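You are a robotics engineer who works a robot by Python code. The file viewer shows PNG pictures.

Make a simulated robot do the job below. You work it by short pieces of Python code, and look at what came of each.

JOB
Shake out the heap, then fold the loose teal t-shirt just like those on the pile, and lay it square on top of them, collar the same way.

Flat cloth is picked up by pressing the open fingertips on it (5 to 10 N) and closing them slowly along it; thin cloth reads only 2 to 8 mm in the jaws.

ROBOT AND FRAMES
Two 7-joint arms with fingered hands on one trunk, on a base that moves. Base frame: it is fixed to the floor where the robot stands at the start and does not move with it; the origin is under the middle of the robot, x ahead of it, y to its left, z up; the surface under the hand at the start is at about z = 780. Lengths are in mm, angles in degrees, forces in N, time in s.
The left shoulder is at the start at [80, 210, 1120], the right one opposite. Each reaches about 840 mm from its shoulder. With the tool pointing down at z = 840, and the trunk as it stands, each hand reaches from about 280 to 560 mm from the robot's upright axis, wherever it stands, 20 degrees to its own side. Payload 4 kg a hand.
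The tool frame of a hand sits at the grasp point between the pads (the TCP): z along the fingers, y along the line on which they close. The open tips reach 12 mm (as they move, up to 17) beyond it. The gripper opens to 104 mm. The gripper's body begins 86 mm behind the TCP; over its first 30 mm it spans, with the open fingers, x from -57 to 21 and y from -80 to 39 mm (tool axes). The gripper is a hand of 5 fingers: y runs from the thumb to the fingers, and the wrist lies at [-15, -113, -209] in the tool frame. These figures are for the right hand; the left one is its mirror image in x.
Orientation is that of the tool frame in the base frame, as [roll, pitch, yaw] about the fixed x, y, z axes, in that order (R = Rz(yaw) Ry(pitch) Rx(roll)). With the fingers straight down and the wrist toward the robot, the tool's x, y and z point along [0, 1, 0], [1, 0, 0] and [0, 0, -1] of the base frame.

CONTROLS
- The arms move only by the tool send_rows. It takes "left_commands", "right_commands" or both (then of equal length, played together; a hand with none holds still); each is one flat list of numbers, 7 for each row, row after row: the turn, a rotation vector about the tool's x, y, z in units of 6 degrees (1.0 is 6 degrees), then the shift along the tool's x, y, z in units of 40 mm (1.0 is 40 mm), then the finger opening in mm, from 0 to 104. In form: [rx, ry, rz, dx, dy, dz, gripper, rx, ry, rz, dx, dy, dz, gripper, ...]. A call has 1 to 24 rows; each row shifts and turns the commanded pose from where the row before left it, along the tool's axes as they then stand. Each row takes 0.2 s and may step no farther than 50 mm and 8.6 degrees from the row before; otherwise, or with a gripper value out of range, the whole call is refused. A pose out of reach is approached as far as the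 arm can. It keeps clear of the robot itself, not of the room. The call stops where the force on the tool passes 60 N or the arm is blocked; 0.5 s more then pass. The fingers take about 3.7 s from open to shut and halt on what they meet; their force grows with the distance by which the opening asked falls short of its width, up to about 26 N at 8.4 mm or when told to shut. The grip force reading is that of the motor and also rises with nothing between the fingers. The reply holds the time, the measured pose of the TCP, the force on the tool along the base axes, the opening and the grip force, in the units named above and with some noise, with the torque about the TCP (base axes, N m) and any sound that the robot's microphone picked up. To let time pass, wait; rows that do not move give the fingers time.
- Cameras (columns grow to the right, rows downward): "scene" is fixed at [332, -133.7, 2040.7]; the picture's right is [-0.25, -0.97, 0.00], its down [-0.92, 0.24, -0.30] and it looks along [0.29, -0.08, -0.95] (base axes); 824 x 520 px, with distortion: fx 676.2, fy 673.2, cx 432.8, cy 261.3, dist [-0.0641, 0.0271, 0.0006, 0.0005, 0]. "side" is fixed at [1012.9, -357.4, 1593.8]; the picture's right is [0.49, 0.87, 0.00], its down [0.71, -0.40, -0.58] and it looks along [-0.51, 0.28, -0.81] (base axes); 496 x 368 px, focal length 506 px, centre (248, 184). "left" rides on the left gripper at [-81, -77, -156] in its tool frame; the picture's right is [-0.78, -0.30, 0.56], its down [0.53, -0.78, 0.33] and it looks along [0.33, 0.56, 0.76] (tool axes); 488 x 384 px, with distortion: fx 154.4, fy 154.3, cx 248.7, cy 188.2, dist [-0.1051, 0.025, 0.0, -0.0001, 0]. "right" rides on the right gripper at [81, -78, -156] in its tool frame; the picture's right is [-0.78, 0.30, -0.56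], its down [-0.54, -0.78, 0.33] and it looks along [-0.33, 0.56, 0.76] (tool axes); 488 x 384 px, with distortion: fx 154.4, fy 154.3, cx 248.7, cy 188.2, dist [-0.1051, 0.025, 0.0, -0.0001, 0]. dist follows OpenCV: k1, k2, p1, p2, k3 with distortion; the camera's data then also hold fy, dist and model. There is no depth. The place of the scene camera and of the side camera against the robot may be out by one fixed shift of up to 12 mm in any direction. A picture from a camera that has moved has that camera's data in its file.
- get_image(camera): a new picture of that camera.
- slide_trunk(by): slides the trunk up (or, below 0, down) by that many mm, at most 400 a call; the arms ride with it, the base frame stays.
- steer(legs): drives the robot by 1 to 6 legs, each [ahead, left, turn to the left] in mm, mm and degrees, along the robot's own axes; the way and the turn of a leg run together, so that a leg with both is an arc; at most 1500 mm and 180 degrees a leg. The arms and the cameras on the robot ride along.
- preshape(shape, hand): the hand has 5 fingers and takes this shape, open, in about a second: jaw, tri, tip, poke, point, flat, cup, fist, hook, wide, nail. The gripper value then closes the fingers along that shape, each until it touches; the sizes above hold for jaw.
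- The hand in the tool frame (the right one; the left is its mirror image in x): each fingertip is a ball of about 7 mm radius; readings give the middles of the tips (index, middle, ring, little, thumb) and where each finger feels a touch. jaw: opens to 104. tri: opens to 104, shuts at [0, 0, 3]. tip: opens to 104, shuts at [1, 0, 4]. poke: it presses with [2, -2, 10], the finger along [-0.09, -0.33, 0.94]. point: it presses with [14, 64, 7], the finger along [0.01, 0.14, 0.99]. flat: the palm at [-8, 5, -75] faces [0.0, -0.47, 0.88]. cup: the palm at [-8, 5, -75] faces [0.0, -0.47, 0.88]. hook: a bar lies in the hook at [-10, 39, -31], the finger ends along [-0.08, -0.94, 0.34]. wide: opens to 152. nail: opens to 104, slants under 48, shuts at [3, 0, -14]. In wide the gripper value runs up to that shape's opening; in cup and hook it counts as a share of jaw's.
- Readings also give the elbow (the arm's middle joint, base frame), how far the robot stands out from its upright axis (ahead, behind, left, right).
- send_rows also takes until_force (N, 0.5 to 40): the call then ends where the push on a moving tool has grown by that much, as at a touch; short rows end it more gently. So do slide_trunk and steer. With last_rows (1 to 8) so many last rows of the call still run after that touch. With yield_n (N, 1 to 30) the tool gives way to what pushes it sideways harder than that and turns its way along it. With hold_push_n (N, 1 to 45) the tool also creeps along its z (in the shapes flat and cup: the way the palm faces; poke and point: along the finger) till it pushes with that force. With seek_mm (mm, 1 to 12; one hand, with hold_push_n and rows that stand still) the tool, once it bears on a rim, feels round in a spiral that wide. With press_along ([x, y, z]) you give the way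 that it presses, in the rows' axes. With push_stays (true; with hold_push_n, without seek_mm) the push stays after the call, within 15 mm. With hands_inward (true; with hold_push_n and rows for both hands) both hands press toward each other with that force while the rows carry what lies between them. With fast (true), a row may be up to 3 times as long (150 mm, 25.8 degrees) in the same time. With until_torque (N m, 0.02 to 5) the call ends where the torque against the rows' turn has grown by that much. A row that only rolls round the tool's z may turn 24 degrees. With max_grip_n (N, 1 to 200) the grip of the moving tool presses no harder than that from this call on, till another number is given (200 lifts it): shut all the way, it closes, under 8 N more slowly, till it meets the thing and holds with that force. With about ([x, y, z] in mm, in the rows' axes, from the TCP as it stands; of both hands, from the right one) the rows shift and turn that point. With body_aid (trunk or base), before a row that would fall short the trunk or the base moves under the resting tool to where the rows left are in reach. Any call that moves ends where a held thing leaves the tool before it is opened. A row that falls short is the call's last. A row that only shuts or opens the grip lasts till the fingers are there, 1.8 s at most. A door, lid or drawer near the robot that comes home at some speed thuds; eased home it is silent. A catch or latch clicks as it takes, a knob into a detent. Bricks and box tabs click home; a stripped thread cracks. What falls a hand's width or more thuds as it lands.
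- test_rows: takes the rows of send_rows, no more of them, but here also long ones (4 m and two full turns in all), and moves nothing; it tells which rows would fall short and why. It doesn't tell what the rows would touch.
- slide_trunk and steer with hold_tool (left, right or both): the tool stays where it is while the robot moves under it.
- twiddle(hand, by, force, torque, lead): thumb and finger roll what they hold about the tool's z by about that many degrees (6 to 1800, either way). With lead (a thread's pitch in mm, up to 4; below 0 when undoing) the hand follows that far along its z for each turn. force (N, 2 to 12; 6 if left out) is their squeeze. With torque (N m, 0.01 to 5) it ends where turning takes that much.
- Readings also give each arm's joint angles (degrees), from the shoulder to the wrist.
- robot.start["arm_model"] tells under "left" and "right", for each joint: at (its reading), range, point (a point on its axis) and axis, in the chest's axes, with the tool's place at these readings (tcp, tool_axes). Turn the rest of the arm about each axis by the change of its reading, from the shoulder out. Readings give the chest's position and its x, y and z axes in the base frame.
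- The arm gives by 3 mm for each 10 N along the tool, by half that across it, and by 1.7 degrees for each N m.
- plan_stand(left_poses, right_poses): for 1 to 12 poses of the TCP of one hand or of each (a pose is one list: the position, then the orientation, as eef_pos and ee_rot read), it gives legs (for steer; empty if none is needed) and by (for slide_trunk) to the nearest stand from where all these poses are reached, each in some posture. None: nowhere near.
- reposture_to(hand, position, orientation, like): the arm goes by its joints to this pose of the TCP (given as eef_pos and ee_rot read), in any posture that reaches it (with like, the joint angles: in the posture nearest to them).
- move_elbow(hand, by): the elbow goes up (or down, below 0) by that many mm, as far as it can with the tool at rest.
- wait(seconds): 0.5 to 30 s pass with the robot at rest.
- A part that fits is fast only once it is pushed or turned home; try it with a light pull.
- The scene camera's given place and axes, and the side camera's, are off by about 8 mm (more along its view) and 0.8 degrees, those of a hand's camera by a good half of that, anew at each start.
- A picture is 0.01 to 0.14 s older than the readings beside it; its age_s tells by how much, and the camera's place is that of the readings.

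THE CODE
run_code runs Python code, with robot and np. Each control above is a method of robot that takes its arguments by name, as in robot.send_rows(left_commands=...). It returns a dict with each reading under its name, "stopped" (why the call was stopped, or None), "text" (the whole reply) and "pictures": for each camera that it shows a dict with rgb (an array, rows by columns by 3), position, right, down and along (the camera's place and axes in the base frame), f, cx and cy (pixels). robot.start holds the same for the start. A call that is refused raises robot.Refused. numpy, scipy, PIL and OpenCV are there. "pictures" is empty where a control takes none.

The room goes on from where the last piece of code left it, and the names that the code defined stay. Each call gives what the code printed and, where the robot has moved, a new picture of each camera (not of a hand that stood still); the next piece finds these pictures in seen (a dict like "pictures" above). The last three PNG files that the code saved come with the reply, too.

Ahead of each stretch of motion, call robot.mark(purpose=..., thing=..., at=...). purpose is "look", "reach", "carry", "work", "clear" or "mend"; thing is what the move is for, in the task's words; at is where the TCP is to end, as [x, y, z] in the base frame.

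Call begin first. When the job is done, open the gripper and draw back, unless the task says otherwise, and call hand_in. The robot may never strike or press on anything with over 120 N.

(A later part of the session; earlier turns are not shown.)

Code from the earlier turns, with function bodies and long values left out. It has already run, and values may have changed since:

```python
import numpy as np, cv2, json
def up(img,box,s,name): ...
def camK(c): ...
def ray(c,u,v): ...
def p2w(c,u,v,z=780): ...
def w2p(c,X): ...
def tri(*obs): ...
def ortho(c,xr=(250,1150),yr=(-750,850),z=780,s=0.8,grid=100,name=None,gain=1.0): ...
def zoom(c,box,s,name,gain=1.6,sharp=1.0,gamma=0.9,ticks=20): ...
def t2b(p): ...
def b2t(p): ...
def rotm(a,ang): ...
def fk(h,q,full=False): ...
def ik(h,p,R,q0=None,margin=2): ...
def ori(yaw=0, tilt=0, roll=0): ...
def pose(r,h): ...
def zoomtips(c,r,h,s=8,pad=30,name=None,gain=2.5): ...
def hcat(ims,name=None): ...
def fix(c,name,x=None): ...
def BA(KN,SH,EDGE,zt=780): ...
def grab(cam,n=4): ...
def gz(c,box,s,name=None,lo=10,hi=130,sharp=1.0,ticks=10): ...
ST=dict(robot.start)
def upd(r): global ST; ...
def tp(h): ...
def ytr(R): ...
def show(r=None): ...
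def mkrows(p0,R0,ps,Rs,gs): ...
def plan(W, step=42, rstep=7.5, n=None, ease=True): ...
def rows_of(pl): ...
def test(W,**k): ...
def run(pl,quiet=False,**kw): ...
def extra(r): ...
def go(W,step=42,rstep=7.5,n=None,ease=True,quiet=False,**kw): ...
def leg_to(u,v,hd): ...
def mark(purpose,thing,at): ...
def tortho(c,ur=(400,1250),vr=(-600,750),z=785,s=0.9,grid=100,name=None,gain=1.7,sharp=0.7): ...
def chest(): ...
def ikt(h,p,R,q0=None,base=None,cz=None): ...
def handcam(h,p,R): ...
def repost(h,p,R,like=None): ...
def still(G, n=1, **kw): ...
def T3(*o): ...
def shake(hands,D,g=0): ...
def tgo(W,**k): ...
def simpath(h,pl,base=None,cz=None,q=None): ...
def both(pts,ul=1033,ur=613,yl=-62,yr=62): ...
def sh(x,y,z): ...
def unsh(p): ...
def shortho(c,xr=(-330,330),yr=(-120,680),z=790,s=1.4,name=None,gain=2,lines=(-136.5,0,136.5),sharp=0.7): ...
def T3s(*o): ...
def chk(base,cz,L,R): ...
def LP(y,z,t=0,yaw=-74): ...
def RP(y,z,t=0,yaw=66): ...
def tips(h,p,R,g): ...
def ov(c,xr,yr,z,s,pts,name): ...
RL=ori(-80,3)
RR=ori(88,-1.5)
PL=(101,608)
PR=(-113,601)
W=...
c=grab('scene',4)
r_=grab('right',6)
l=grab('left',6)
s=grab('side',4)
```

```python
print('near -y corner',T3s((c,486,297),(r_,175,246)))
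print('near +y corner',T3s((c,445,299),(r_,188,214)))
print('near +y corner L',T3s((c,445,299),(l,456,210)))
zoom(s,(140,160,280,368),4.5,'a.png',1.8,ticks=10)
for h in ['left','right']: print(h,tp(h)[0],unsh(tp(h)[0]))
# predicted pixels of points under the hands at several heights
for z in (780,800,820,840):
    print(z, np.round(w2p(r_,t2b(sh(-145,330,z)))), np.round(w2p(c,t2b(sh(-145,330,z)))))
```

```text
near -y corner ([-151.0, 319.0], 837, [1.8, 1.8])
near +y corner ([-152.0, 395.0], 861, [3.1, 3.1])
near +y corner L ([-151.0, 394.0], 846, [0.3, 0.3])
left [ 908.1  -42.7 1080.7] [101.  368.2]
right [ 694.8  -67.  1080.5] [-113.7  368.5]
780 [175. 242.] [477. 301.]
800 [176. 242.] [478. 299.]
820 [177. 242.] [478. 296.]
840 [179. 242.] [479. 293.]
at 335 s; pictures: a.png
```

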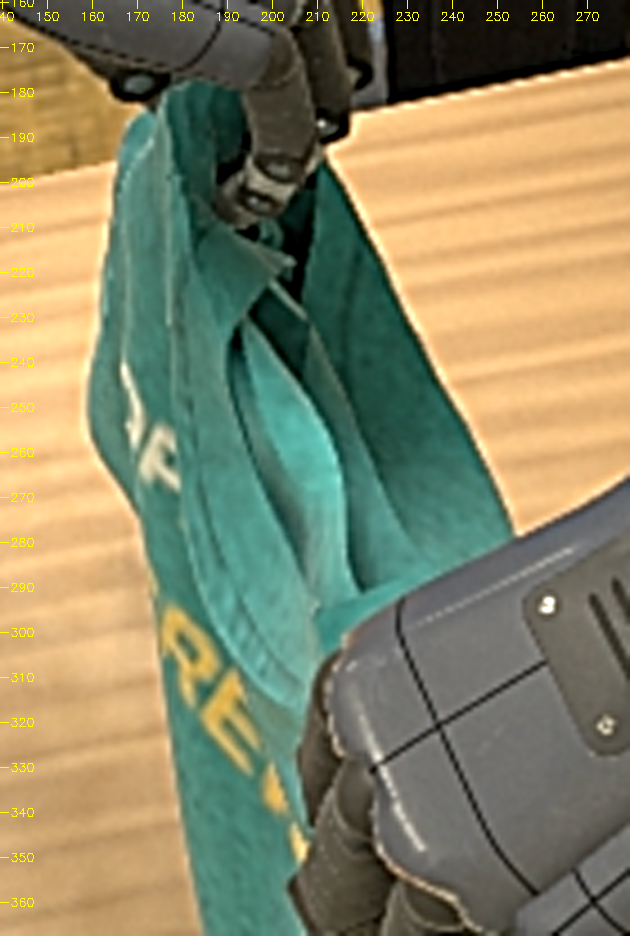

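```python
mark('carry','folded teal t-shirt, onto the pile',np.array([812,589,852.]))
r=robot.slide_trunk(by=48); upd(r); show(r)
pl=tp('left')[0]; pr=tp('right')[0]
mid=(pl+pr)[:2]/2; d=(pl-pr)[:2]; ang=np.degrees(np.arctan2(d[1],d[0]))
bx=b2t(np.array([ST['robot x, y, heading'][0],ST['robot x, y, heading'][1],0.]))[:2]; hd=ST['robot x, y, heading'][2]+15.4
a=np.radians(-ang); Rm=np.array([[np.cos(a),-np.sin(a)],[np.sin(a),np.cos(a)]])
nb=np.array([705,338.])-Rm@(mid-bx)
print(mid,ang,bx,hd,nb,hd-ang)
leg=leg_to(nb[0],nb[1],hd-ang); print(leg)
r=robot.steer(legs=[leg]); upd(r); show(r); extra(r)
c=grab('scene',4); r_=grab('right',6); l=grab('left',6); s=grab('side',4)
tortho(c,(480,1100),(100,760),828,1.5,50,'a.png',1.9)
zoom(r_,(110,100,370,330),4,'b.png',1.7,ticks=20)
zoom(l,(180,100,488,384),3.4,'c.png',2.0,ticks=20)
```

```text
l [ 909.2  -42.5 1127.1] ytr [-79.9  10.1   0.2] g 0.3 gf 25.5 F [2.2 0.4 0.3] q [27, 76, -42, 67, 76, -83, -28]
r [ 695.   -67.3 1128.1] ytr [86.2 -3.2  0.1] g 8.4 gf 26.0 F [-0.2  0.  -3.3] q [16, 86, -58, 77, 105, -98, -46]
t 336.3 base [290.2 114.3] -24.8 chest z 1222.2
[802.1 -54.9] 6.62353427097466 [290.2 114.3] -24.800000000000004 [216.  565.1] -31.423534270974663
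[-278.0324779336749, 362.88686918609096, -6.623534270974658]
l [ 814.9  344.4 1128.7] ytr [-86.3  10.2   0.2] g 0.3 gf 25.7 F [-0.6 -2.2  0.2] q [27, 76, -42, 67, 76, -83, -27]
r [ 599.6  343.5 1128.9] ytr [79.7 -3.2  0. ] g 8.4 gf 26.1 F [ 0.4 -0.5 -1.5] q [16, 86, -58, 77, 105, -98, -45]
t 339.6 base [220.  565.8] -31.2 chest z 1222.2
at 342 s; pictures: scene, right, left, side, a.png, b.png, c.png
```

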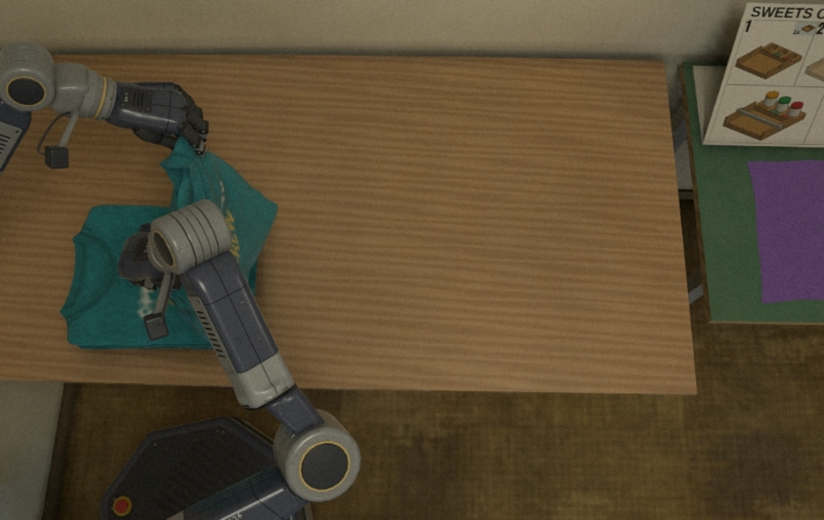

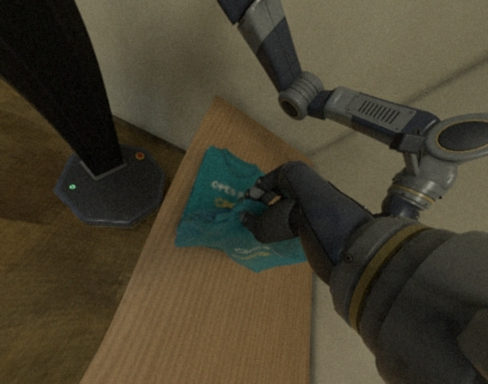

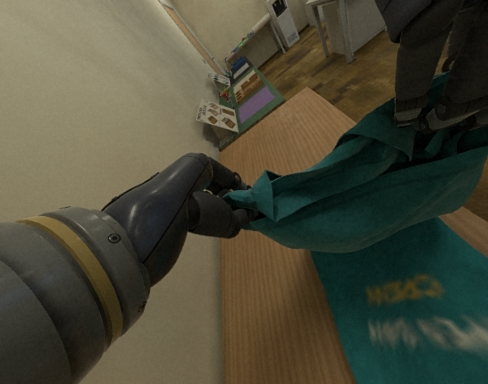

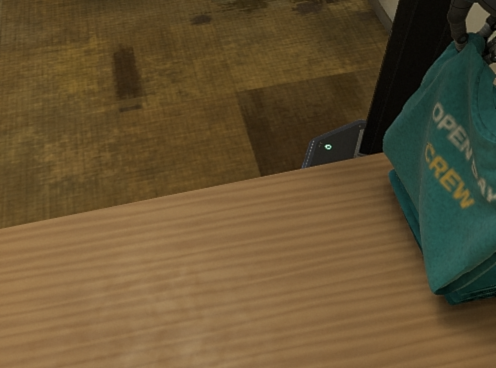

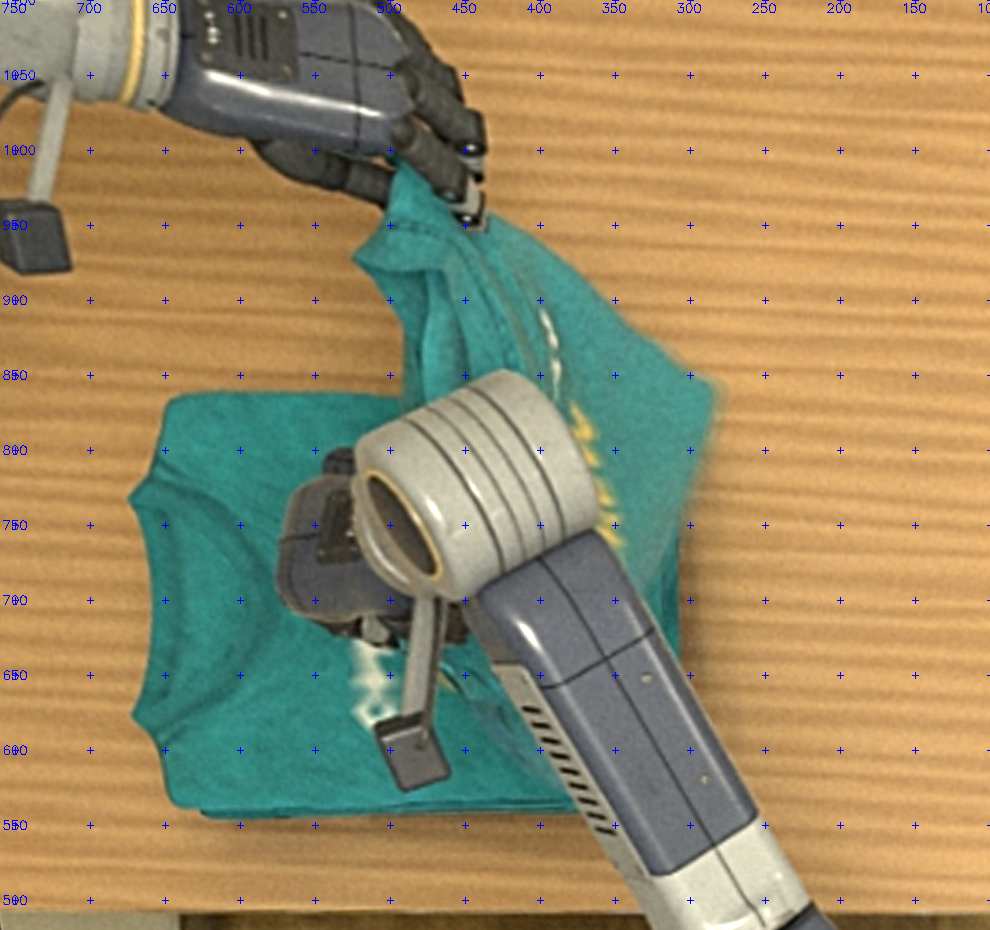

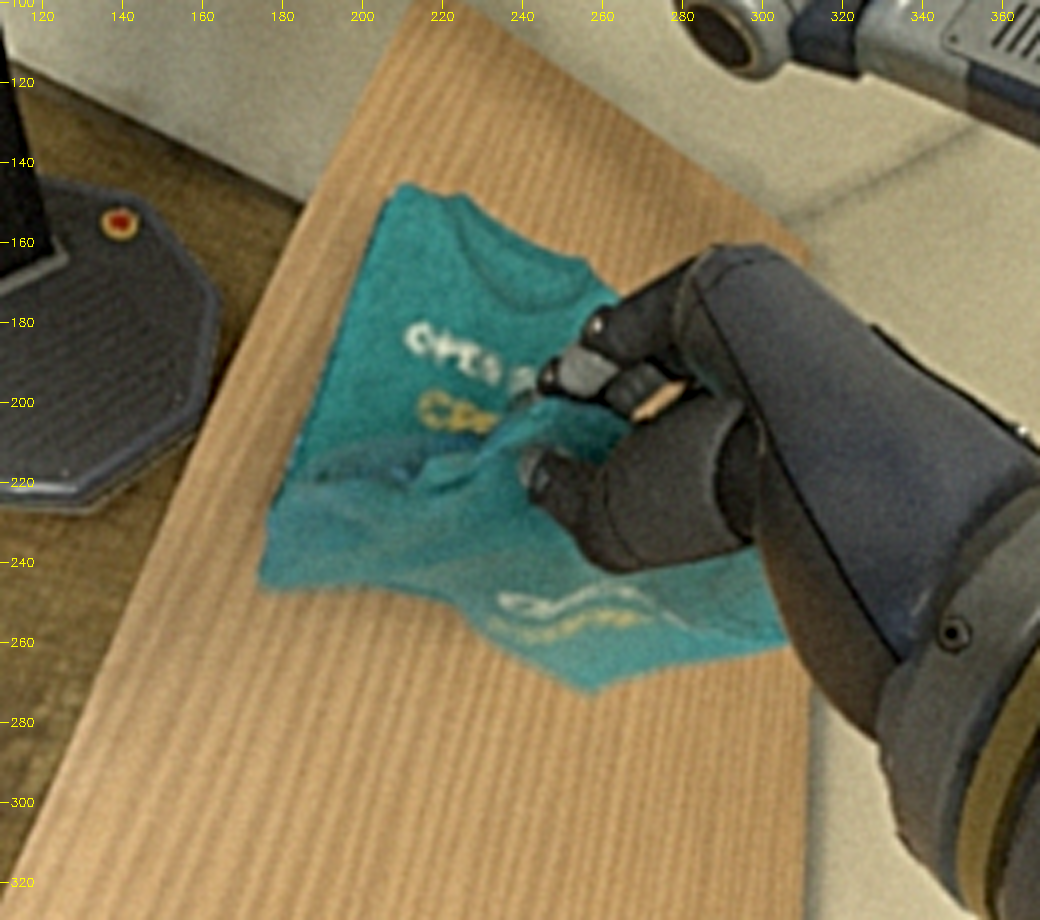

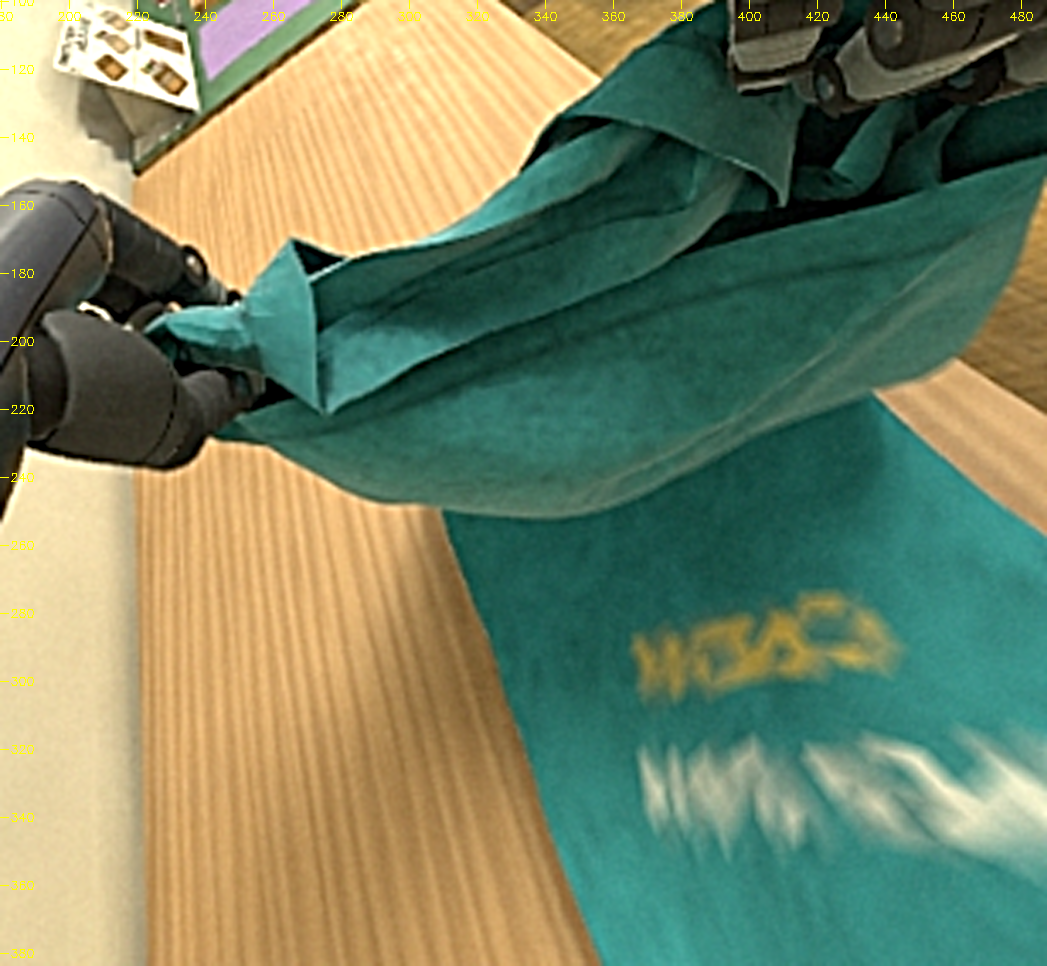

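```python
r=robot.wait(seconds=1.0); upd(r)
c=grab('scene',4); r_=grab('right',4); l=grab('left',4); s=grab('side',4)
zoom(s,(360,20,496,330),3.4,'a.png',1.7,ticks=10)
zoom(c,(150,120,300,360),4.4,'b.png',1.8,ticks=10)
zoom(r_,(160,130,320,290),6,'c.png',1.7,ticks=10)
print(T3((c,277,207),(s,435,294)))
print(T3((r_,257,272),(s,435,294)))
print(T3((r_,175,245),(s,385,143)))
# pile, seen from the hand cameras
for px in [(308,253),(330,320),(355,380),(434,218),(486,255)]:
    print(px, np.round(b2t(p2w(l,*px,828))))
for px in [(207,150),(196,178),(183,215)]:
    print('R',px, np.round(b2t(p2w(r_,*px,828))))
```

```text
([829.0, 276.0, 852.0], [2.0, 2.0])
([830.0, 274.0, 855.0], [1.8, 1.8])
([562.0, 297.0, 897.0], [0.8, 0.8])
(308, 253) [839. 332. 828.]
(330, 320) [843. 480. 828.]
(355, 380) [839. 563. 828.]
(434, 218) [567. 357. 828.]
(486, 255) [562. 427. 828.]
R (207, 150) [561. 620. 828.]
R (196, 178) [561. 504. 828.]
R (183, 215) [564. 380. 828.]
at 343 s; pictures: scene, side, a.png, b.png, c.png
```

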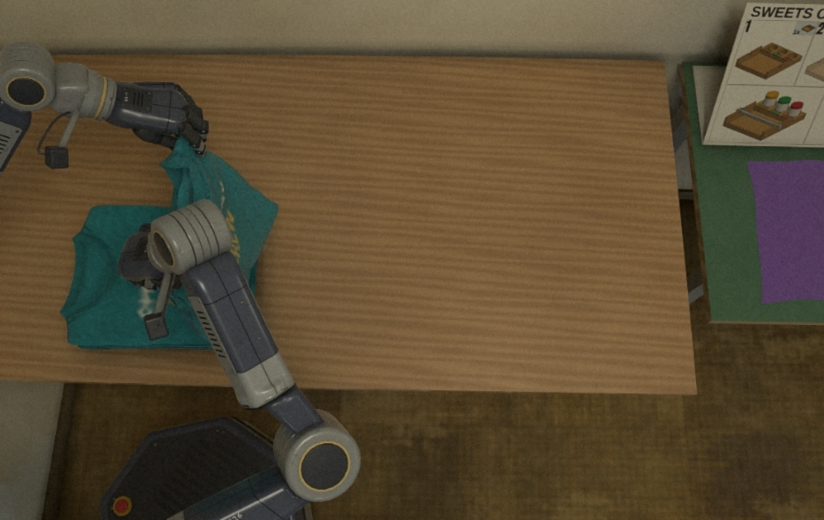

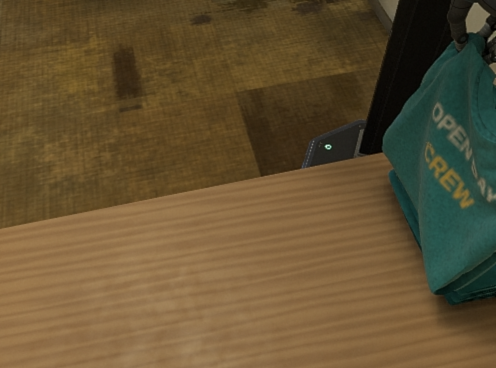

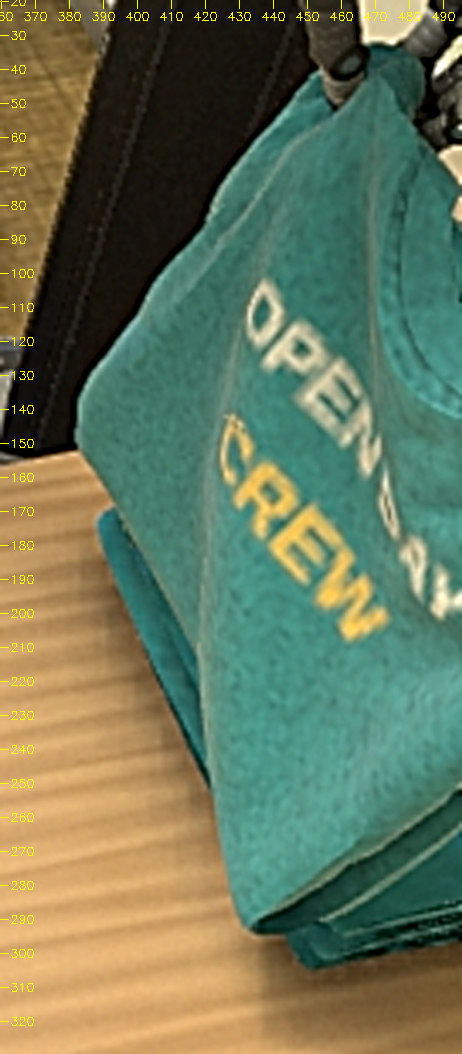

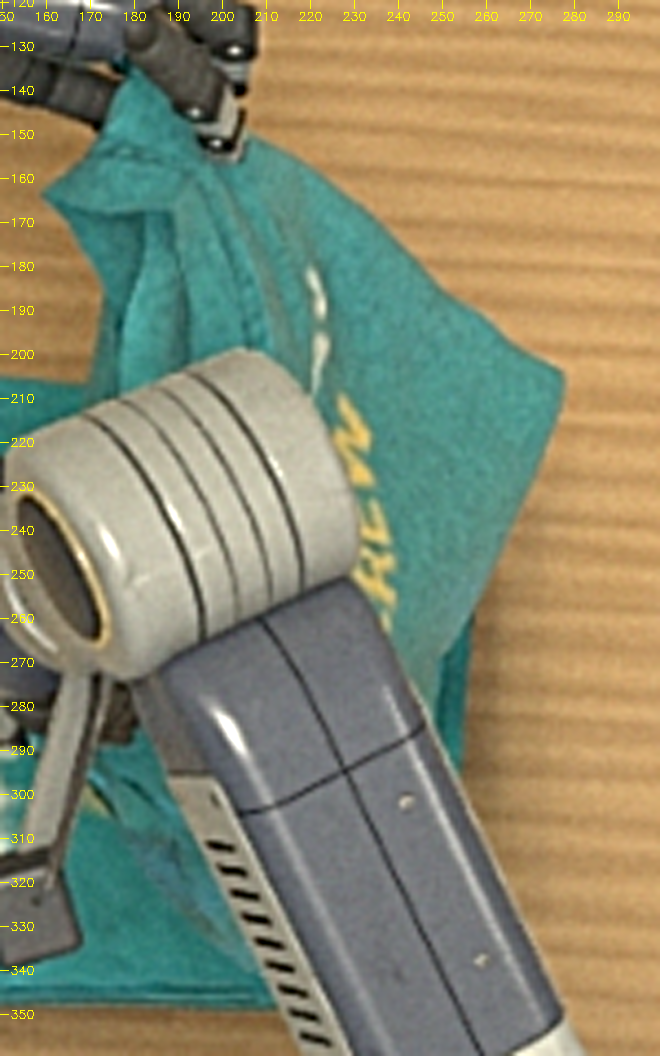

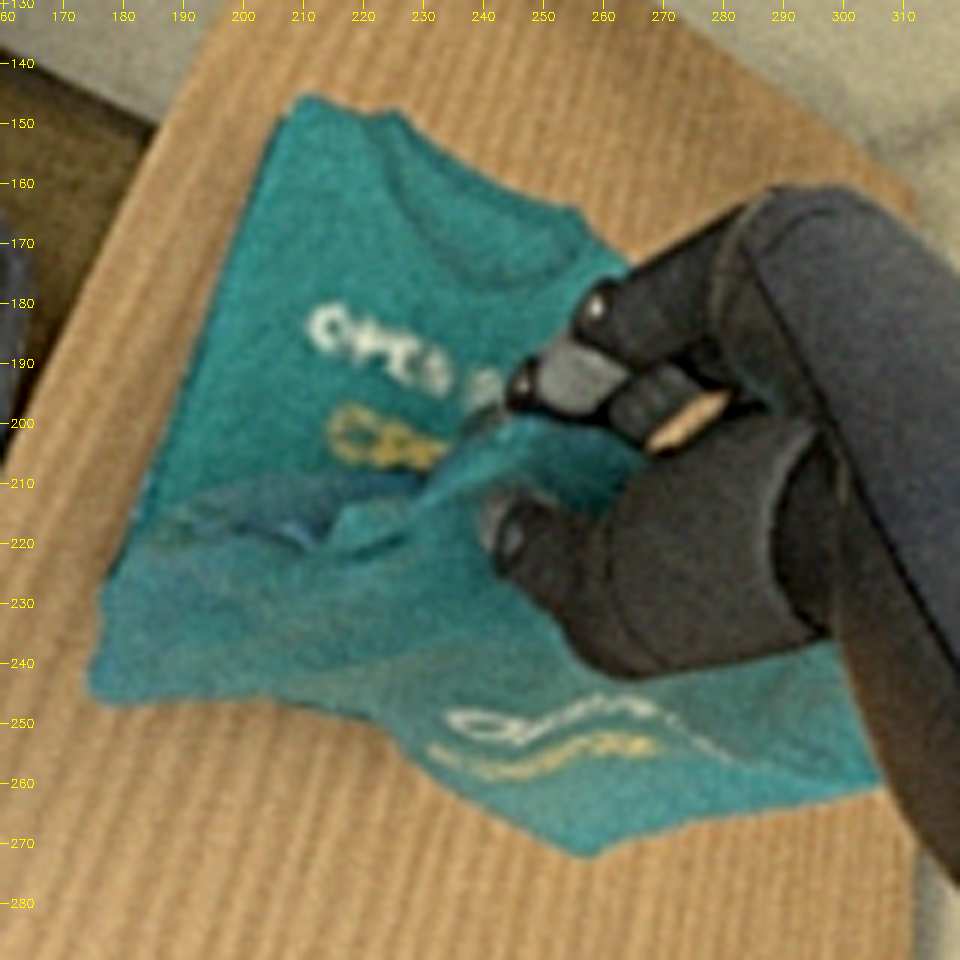

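```python
UL,UR=811,597
P=lambda u,v,z: np.array([u,v,z],float)
W={'left':[(P(UL,366,1112),ori(-86,10),0),(P(UL,378,1088),ori(-86,9),0),(P(UL,468,1006),ori(-86,6),0)],
   'right':[(P(UR,360,1102),ori(80,-3),0),(P(UR,370,1080),ori(80,-3),0),(P(UR,458,1002),ori(81,-2),0)]}
r=tgo(W,step=14)
c=grab('scene',4); r_=grab('right',4); l=grab('left',4); s=grab('side',4)
tortho(c,(480,1000),(200,760),838,1.8,50,'a.png',1.9)
zoom(s,(360,80,496,330),4,'b.png',1.7,ticks=10)
zoom(r_,(130,110,350,350),4.2,'c.png',1.7,ticks=20)
```

```text
13 rows
l [ 810.8  468.5 1005.9] ytr [-85.8   6.1   0. ] g 0.3 gf 26.5 F [ 0.4 -0.6  0.6] q [46, 56, -47, 81, 73, -86, -39]
r [ 596.8  458.3 1002. ] ytr [80.9 -1.8 -0.1] g 8.4 gf 26.4 F [ 0.6 -1.8 -1.2] q [7, 71, -69, 86, 90, -80, -39]
t 345.7 base [220.  565.9] -31.2 chest z 1222.7
  | left joints allow a turn about the tool's z of: [120.0, -110.0]
  | right joints allow a turn about the tool's z of: [200.0, -130.0]
at 347 s; pictures: scene, right, left, side, a.png, b.png, c.png
```

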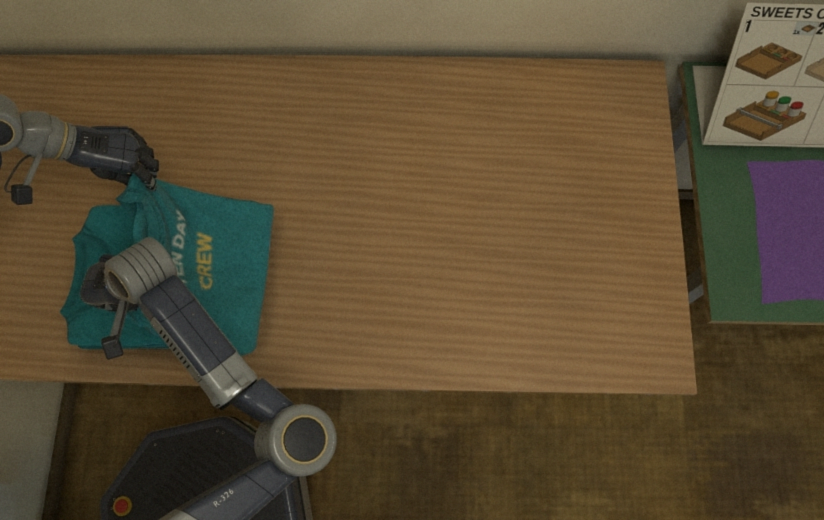

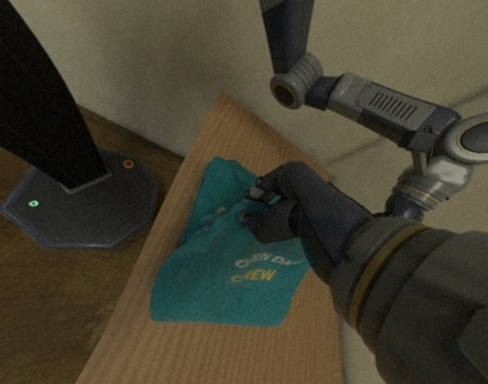

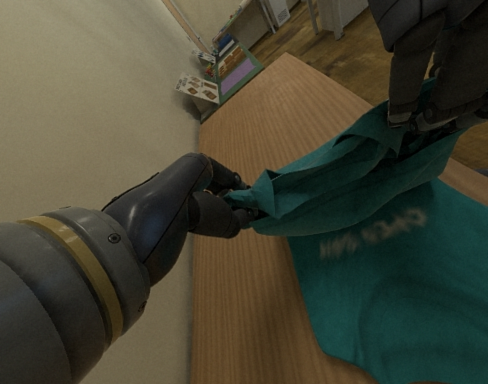

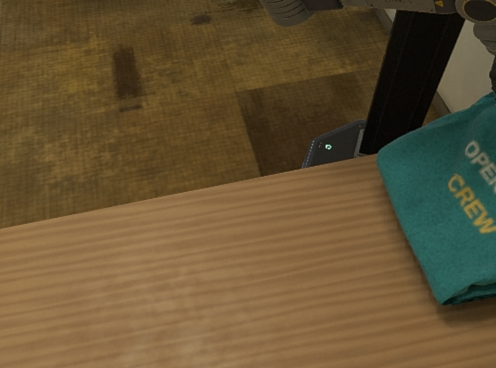

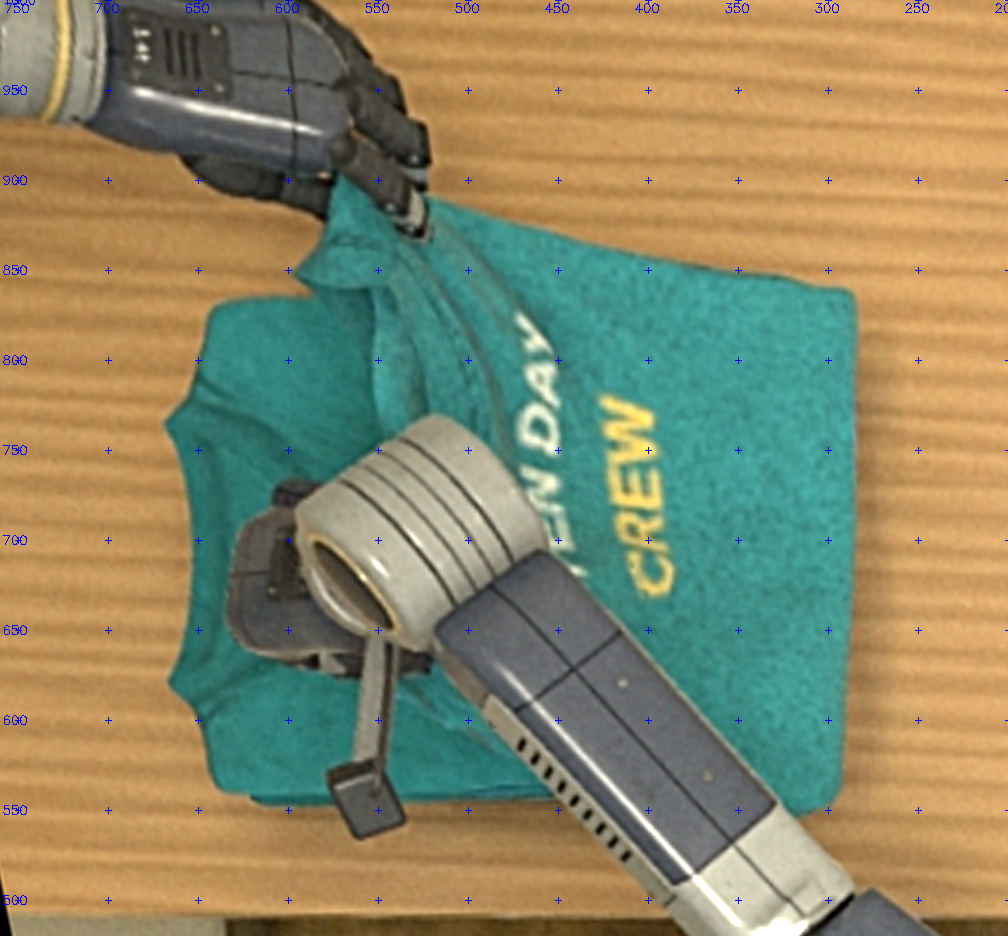

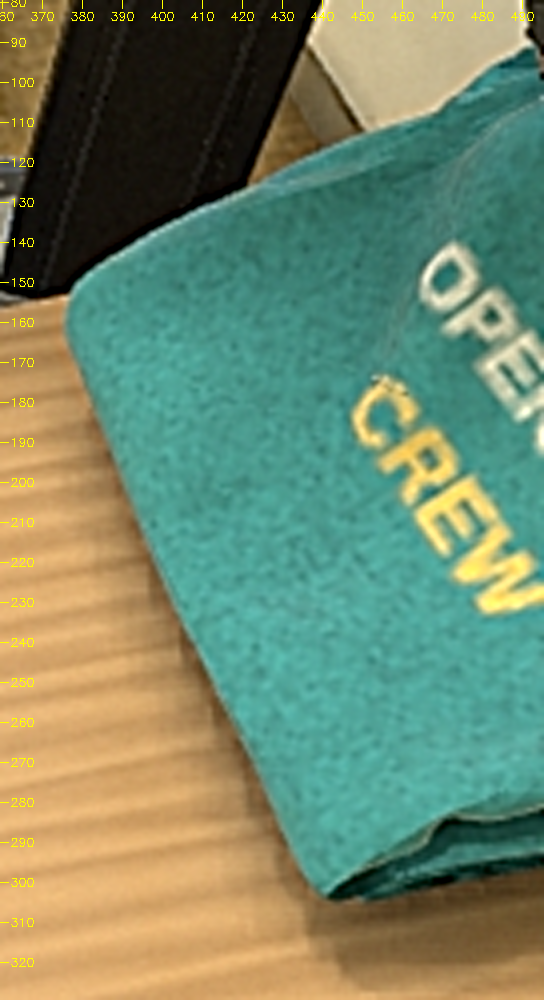

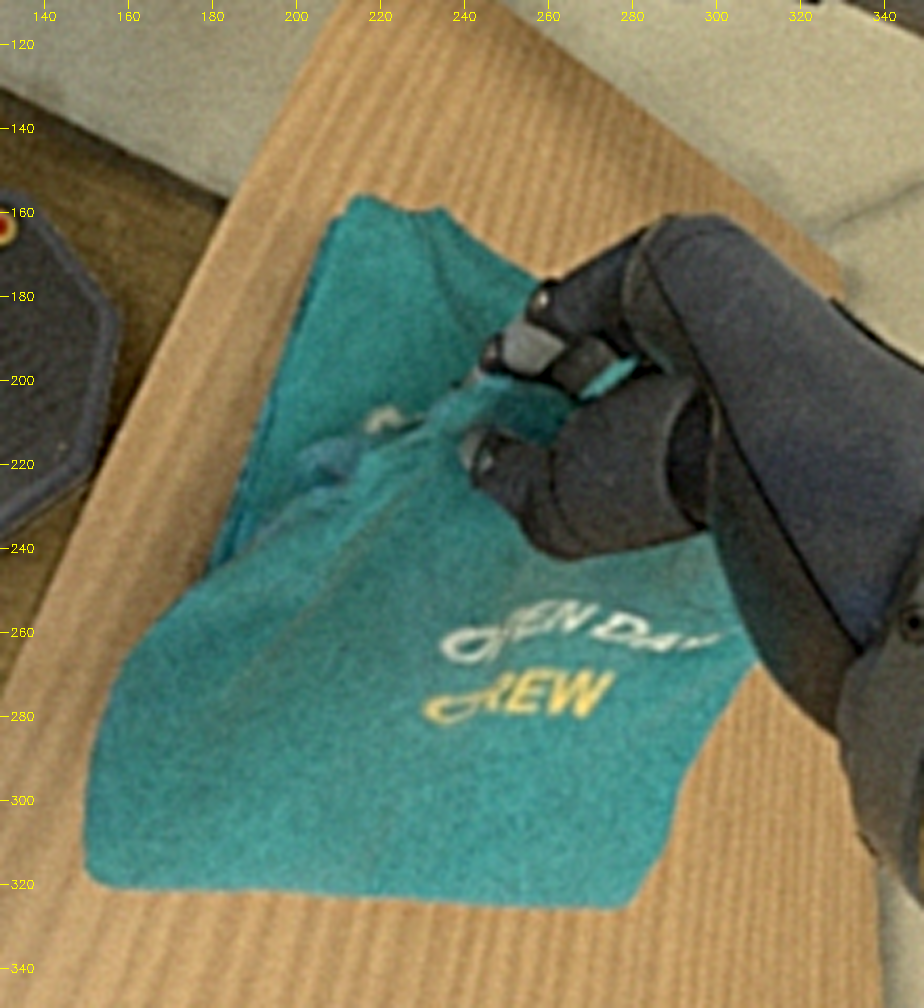

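```python
UL,UR=814,601
W={'left':[(P(UL,525,996),ori(-86,5),0),(P(UL,560,940),ori(-86,3),0)],
   'right':[(P(UR,512,992),ori(81,-1),0),(P(UR,546,938),ori(81,0),0)]}
r=tgo(W,step=13)
c=grab('scene',4); r_=grab('right',4); l=grab('left',4); s=grab('side',4)
tortho(c,(480,1000),(200,760),838,1.8,50,'a.png',1.9)
zoom(s,(360,80,496,330),4,'b.png',1.7,ticks=10)
zoom(l,(180,60,488,384),3.1,'c.png',1.9,ticks=20)
```

```text
11 rows
l [814.8 559.7 939.9] ytr [-86.1   3.1  -0.1] g 0.3 gf 26.3 F [ 0.9 -0.1  1.8] q [59, 49, -49, 81, 72, -90, -53]
r [600.7 546.6 937.9] ytr [81.1 -0.  -0.1] g 8.4 gf 26.0 F [ 0.2 -0.3  0. ] q [-4, 65, -75, 80, 83, -68, -36]
t 349.7 base [220.  565.9] -31.2 chest z 1222.1
  | left joints allow a turn about the tool's z of: [130.0, -120.0]
  | right joints allow a turn about the tool's z of: [200.0, -130.0]
at 350 s; pictures: scene, right, left, side, a.png, b.png, c.png
```

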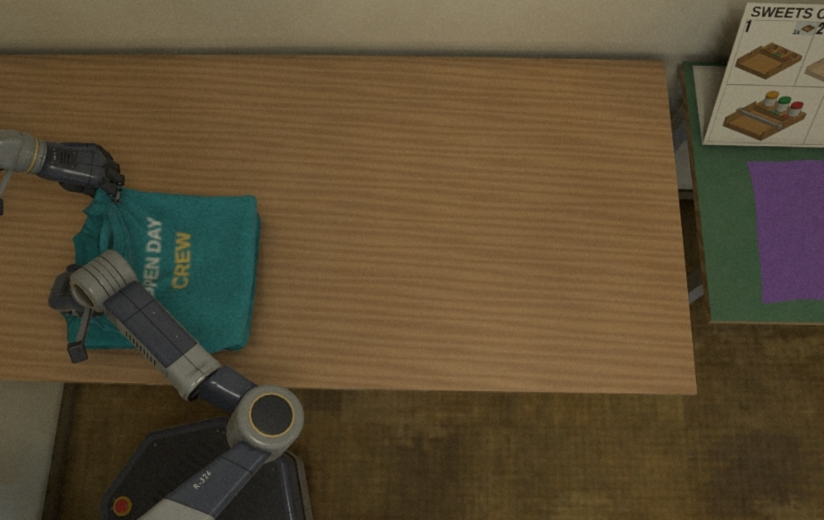

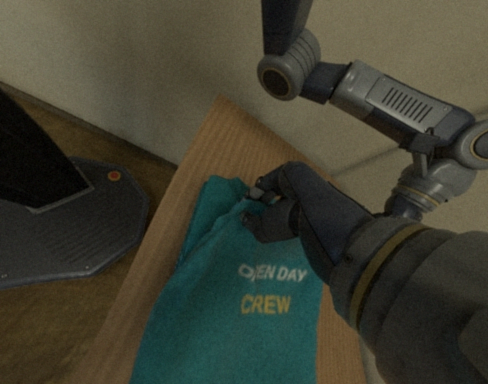

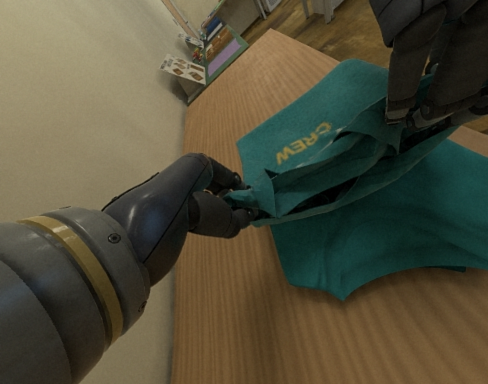

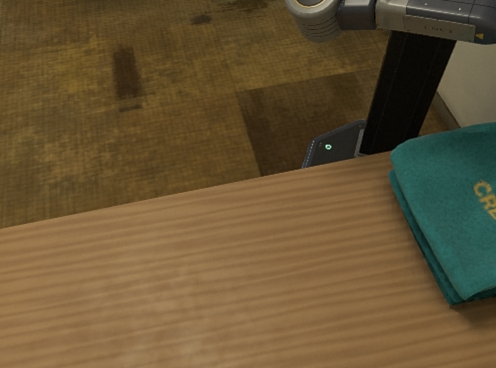

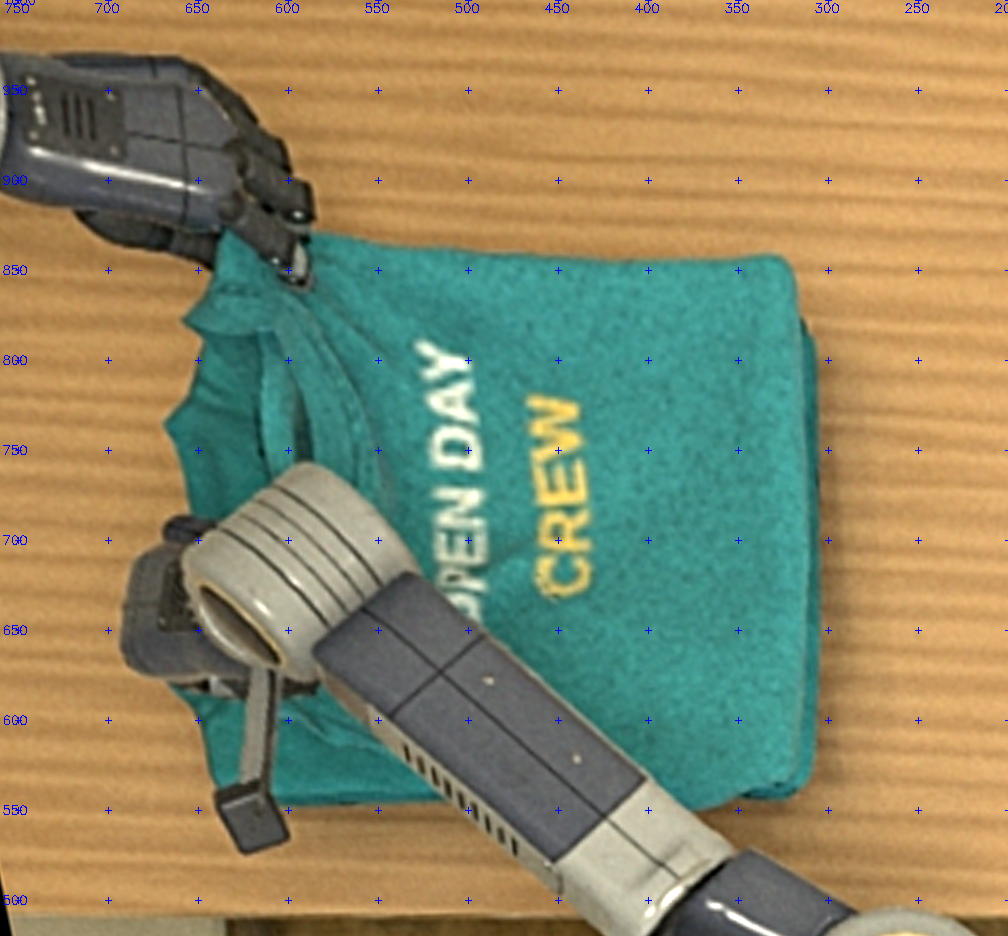

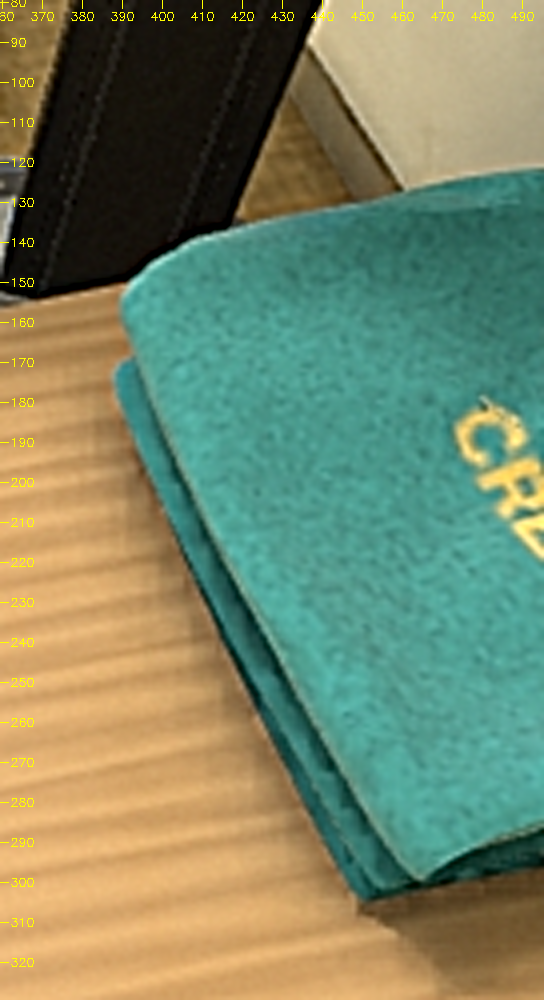

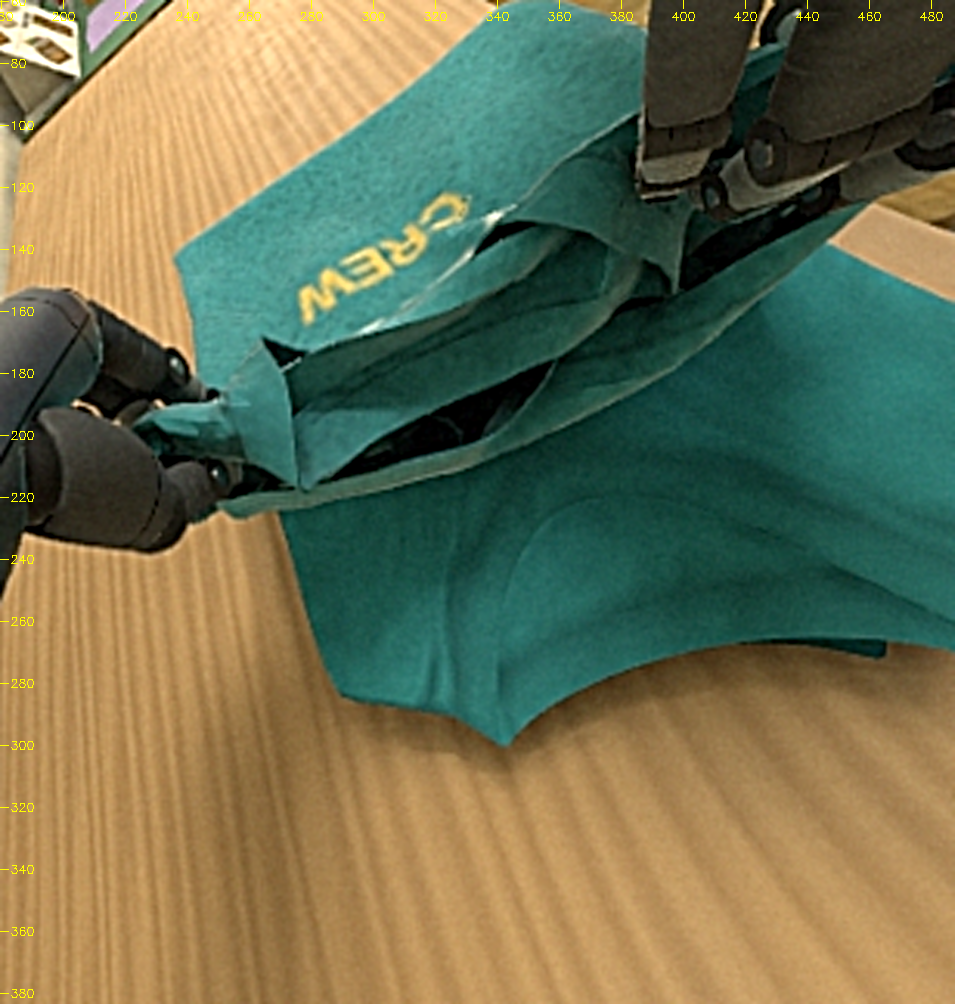

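```python
c=grab('scene',8); s=grab('side',8); l=grab('left',6)
zoom(c,(190,180,280,360),6,'a.png',1.9,ticks=10)
zoom(l,(220,40,420,200),5,'b.png',1.7,ticks=10)
print('far corner',T3((c,256,198),(s,465,299)),T3((c,256,198),(l,236,143)))
print('near corner',T3((c,241,342),(s,391,153)),T3((l,350,60),(s,391,153)))
print('pile far',T3((c,253,210),(s,459,295)))
```

```text
far corner ([847.0, 317.0, 851.0], [1.4, 1.4]) ([847.0, 315.0, 857.0], [2.5, 2.5])
near corner ([565.0, 313.0, 868.0], [1.8, 1.8]) ([555.0, 320.0, 861.0], [4.9, 4.9])
pile far ([832.0, 327.0, 826.0], [0.2, 0.2])
at 350 s; pictures: a.png, b.png
```

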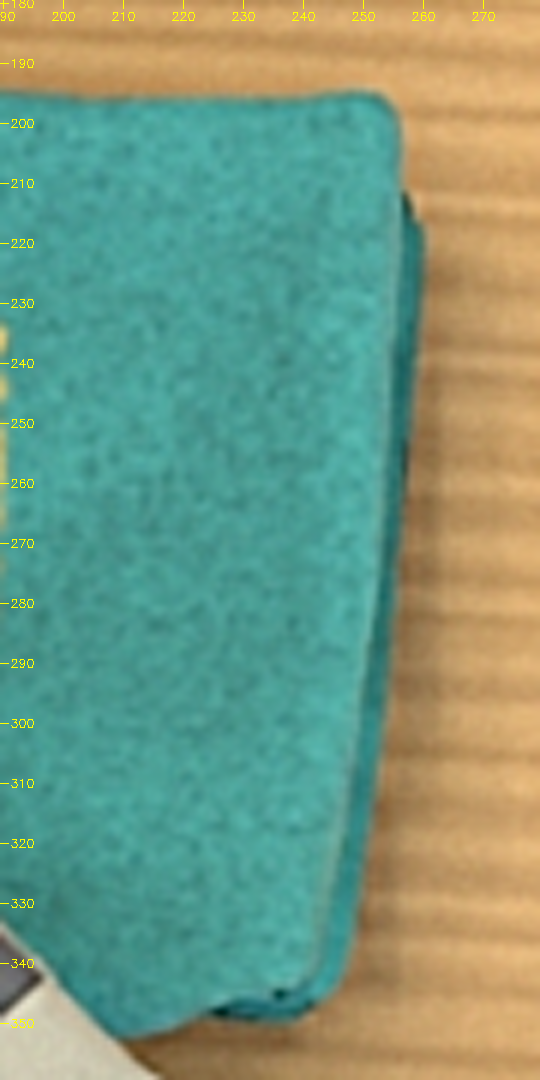

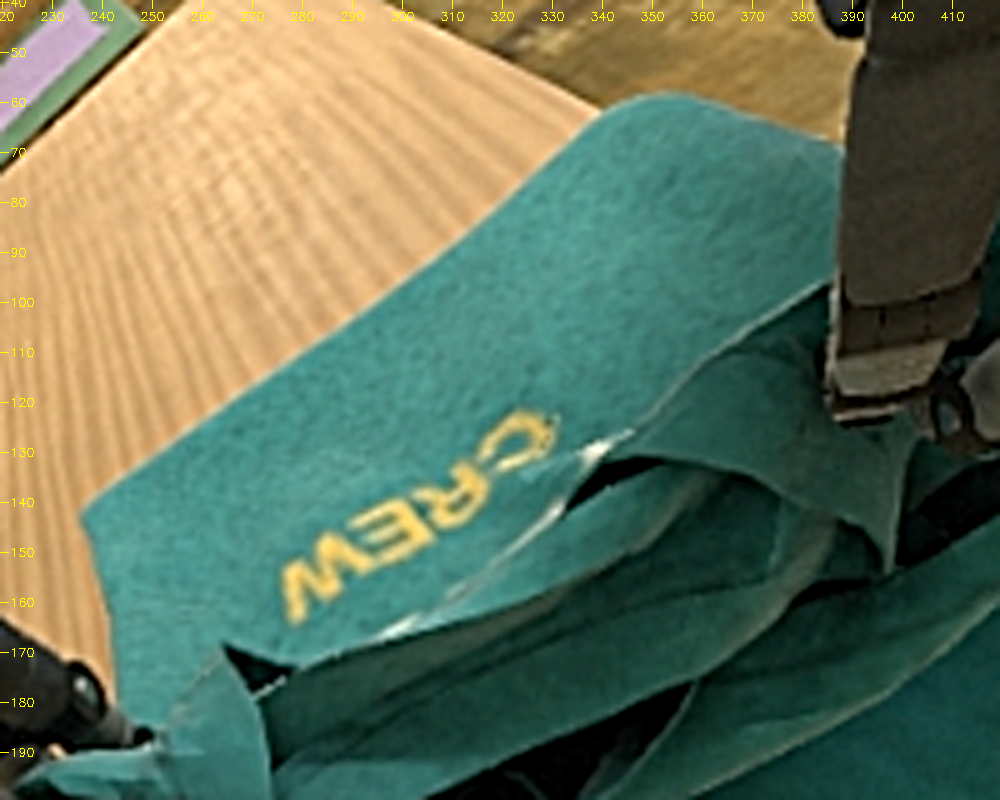

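```python
UL,UR=811,599
W={'left':[(P(UL+1,579,895),ori(-86,3),0),(P(UL,588,856),ori(-86,3),0)],
   'right':[(P(UR,567,893),ori(81,-1),0),(P(UR,576,852),ori(81,-2),0)]}
r=tgo(W,step=13)
c=grab('scene',4); r_=grab('right',4); l=grab('left',4); s=grab('side',4)
tortho(c,(480,1000),(200,760),845,1.8,50,'a.png',1.9)
zoom(s,(360,80,496,330),4,'b.png',1.7,ticks=10)
zoom(l,(180,60,488,330),3.3,'c.png',1.9,ticks=20)
```

```text
8 rows
l [810.2 587.7 860.4] ytr [-86.    3.    0.4] g 0.3 gf 26.0 F [2.3 1.  9.2] q [64, 41, -53, 76, 68, -84, -65]
r [597.8 575.  857.3] ytr [81.2 -2.1 -0. ] g 8.4 gf 26.0 F [-0.6 -3.9 11.3] q [-10, 59, -80, 72, 78, -61, -39]
t 351.8 base [220.  565.9] -31.2 chest z 1222.4
  | left joints allow a turn about the tool's z of: [120.0, -150.0]
  | right joints allow a turn about the tool's z of: [200.0, -80.0]
at 352 s; pictures: scene, right, left, side, a.png, b.png, c.png
```

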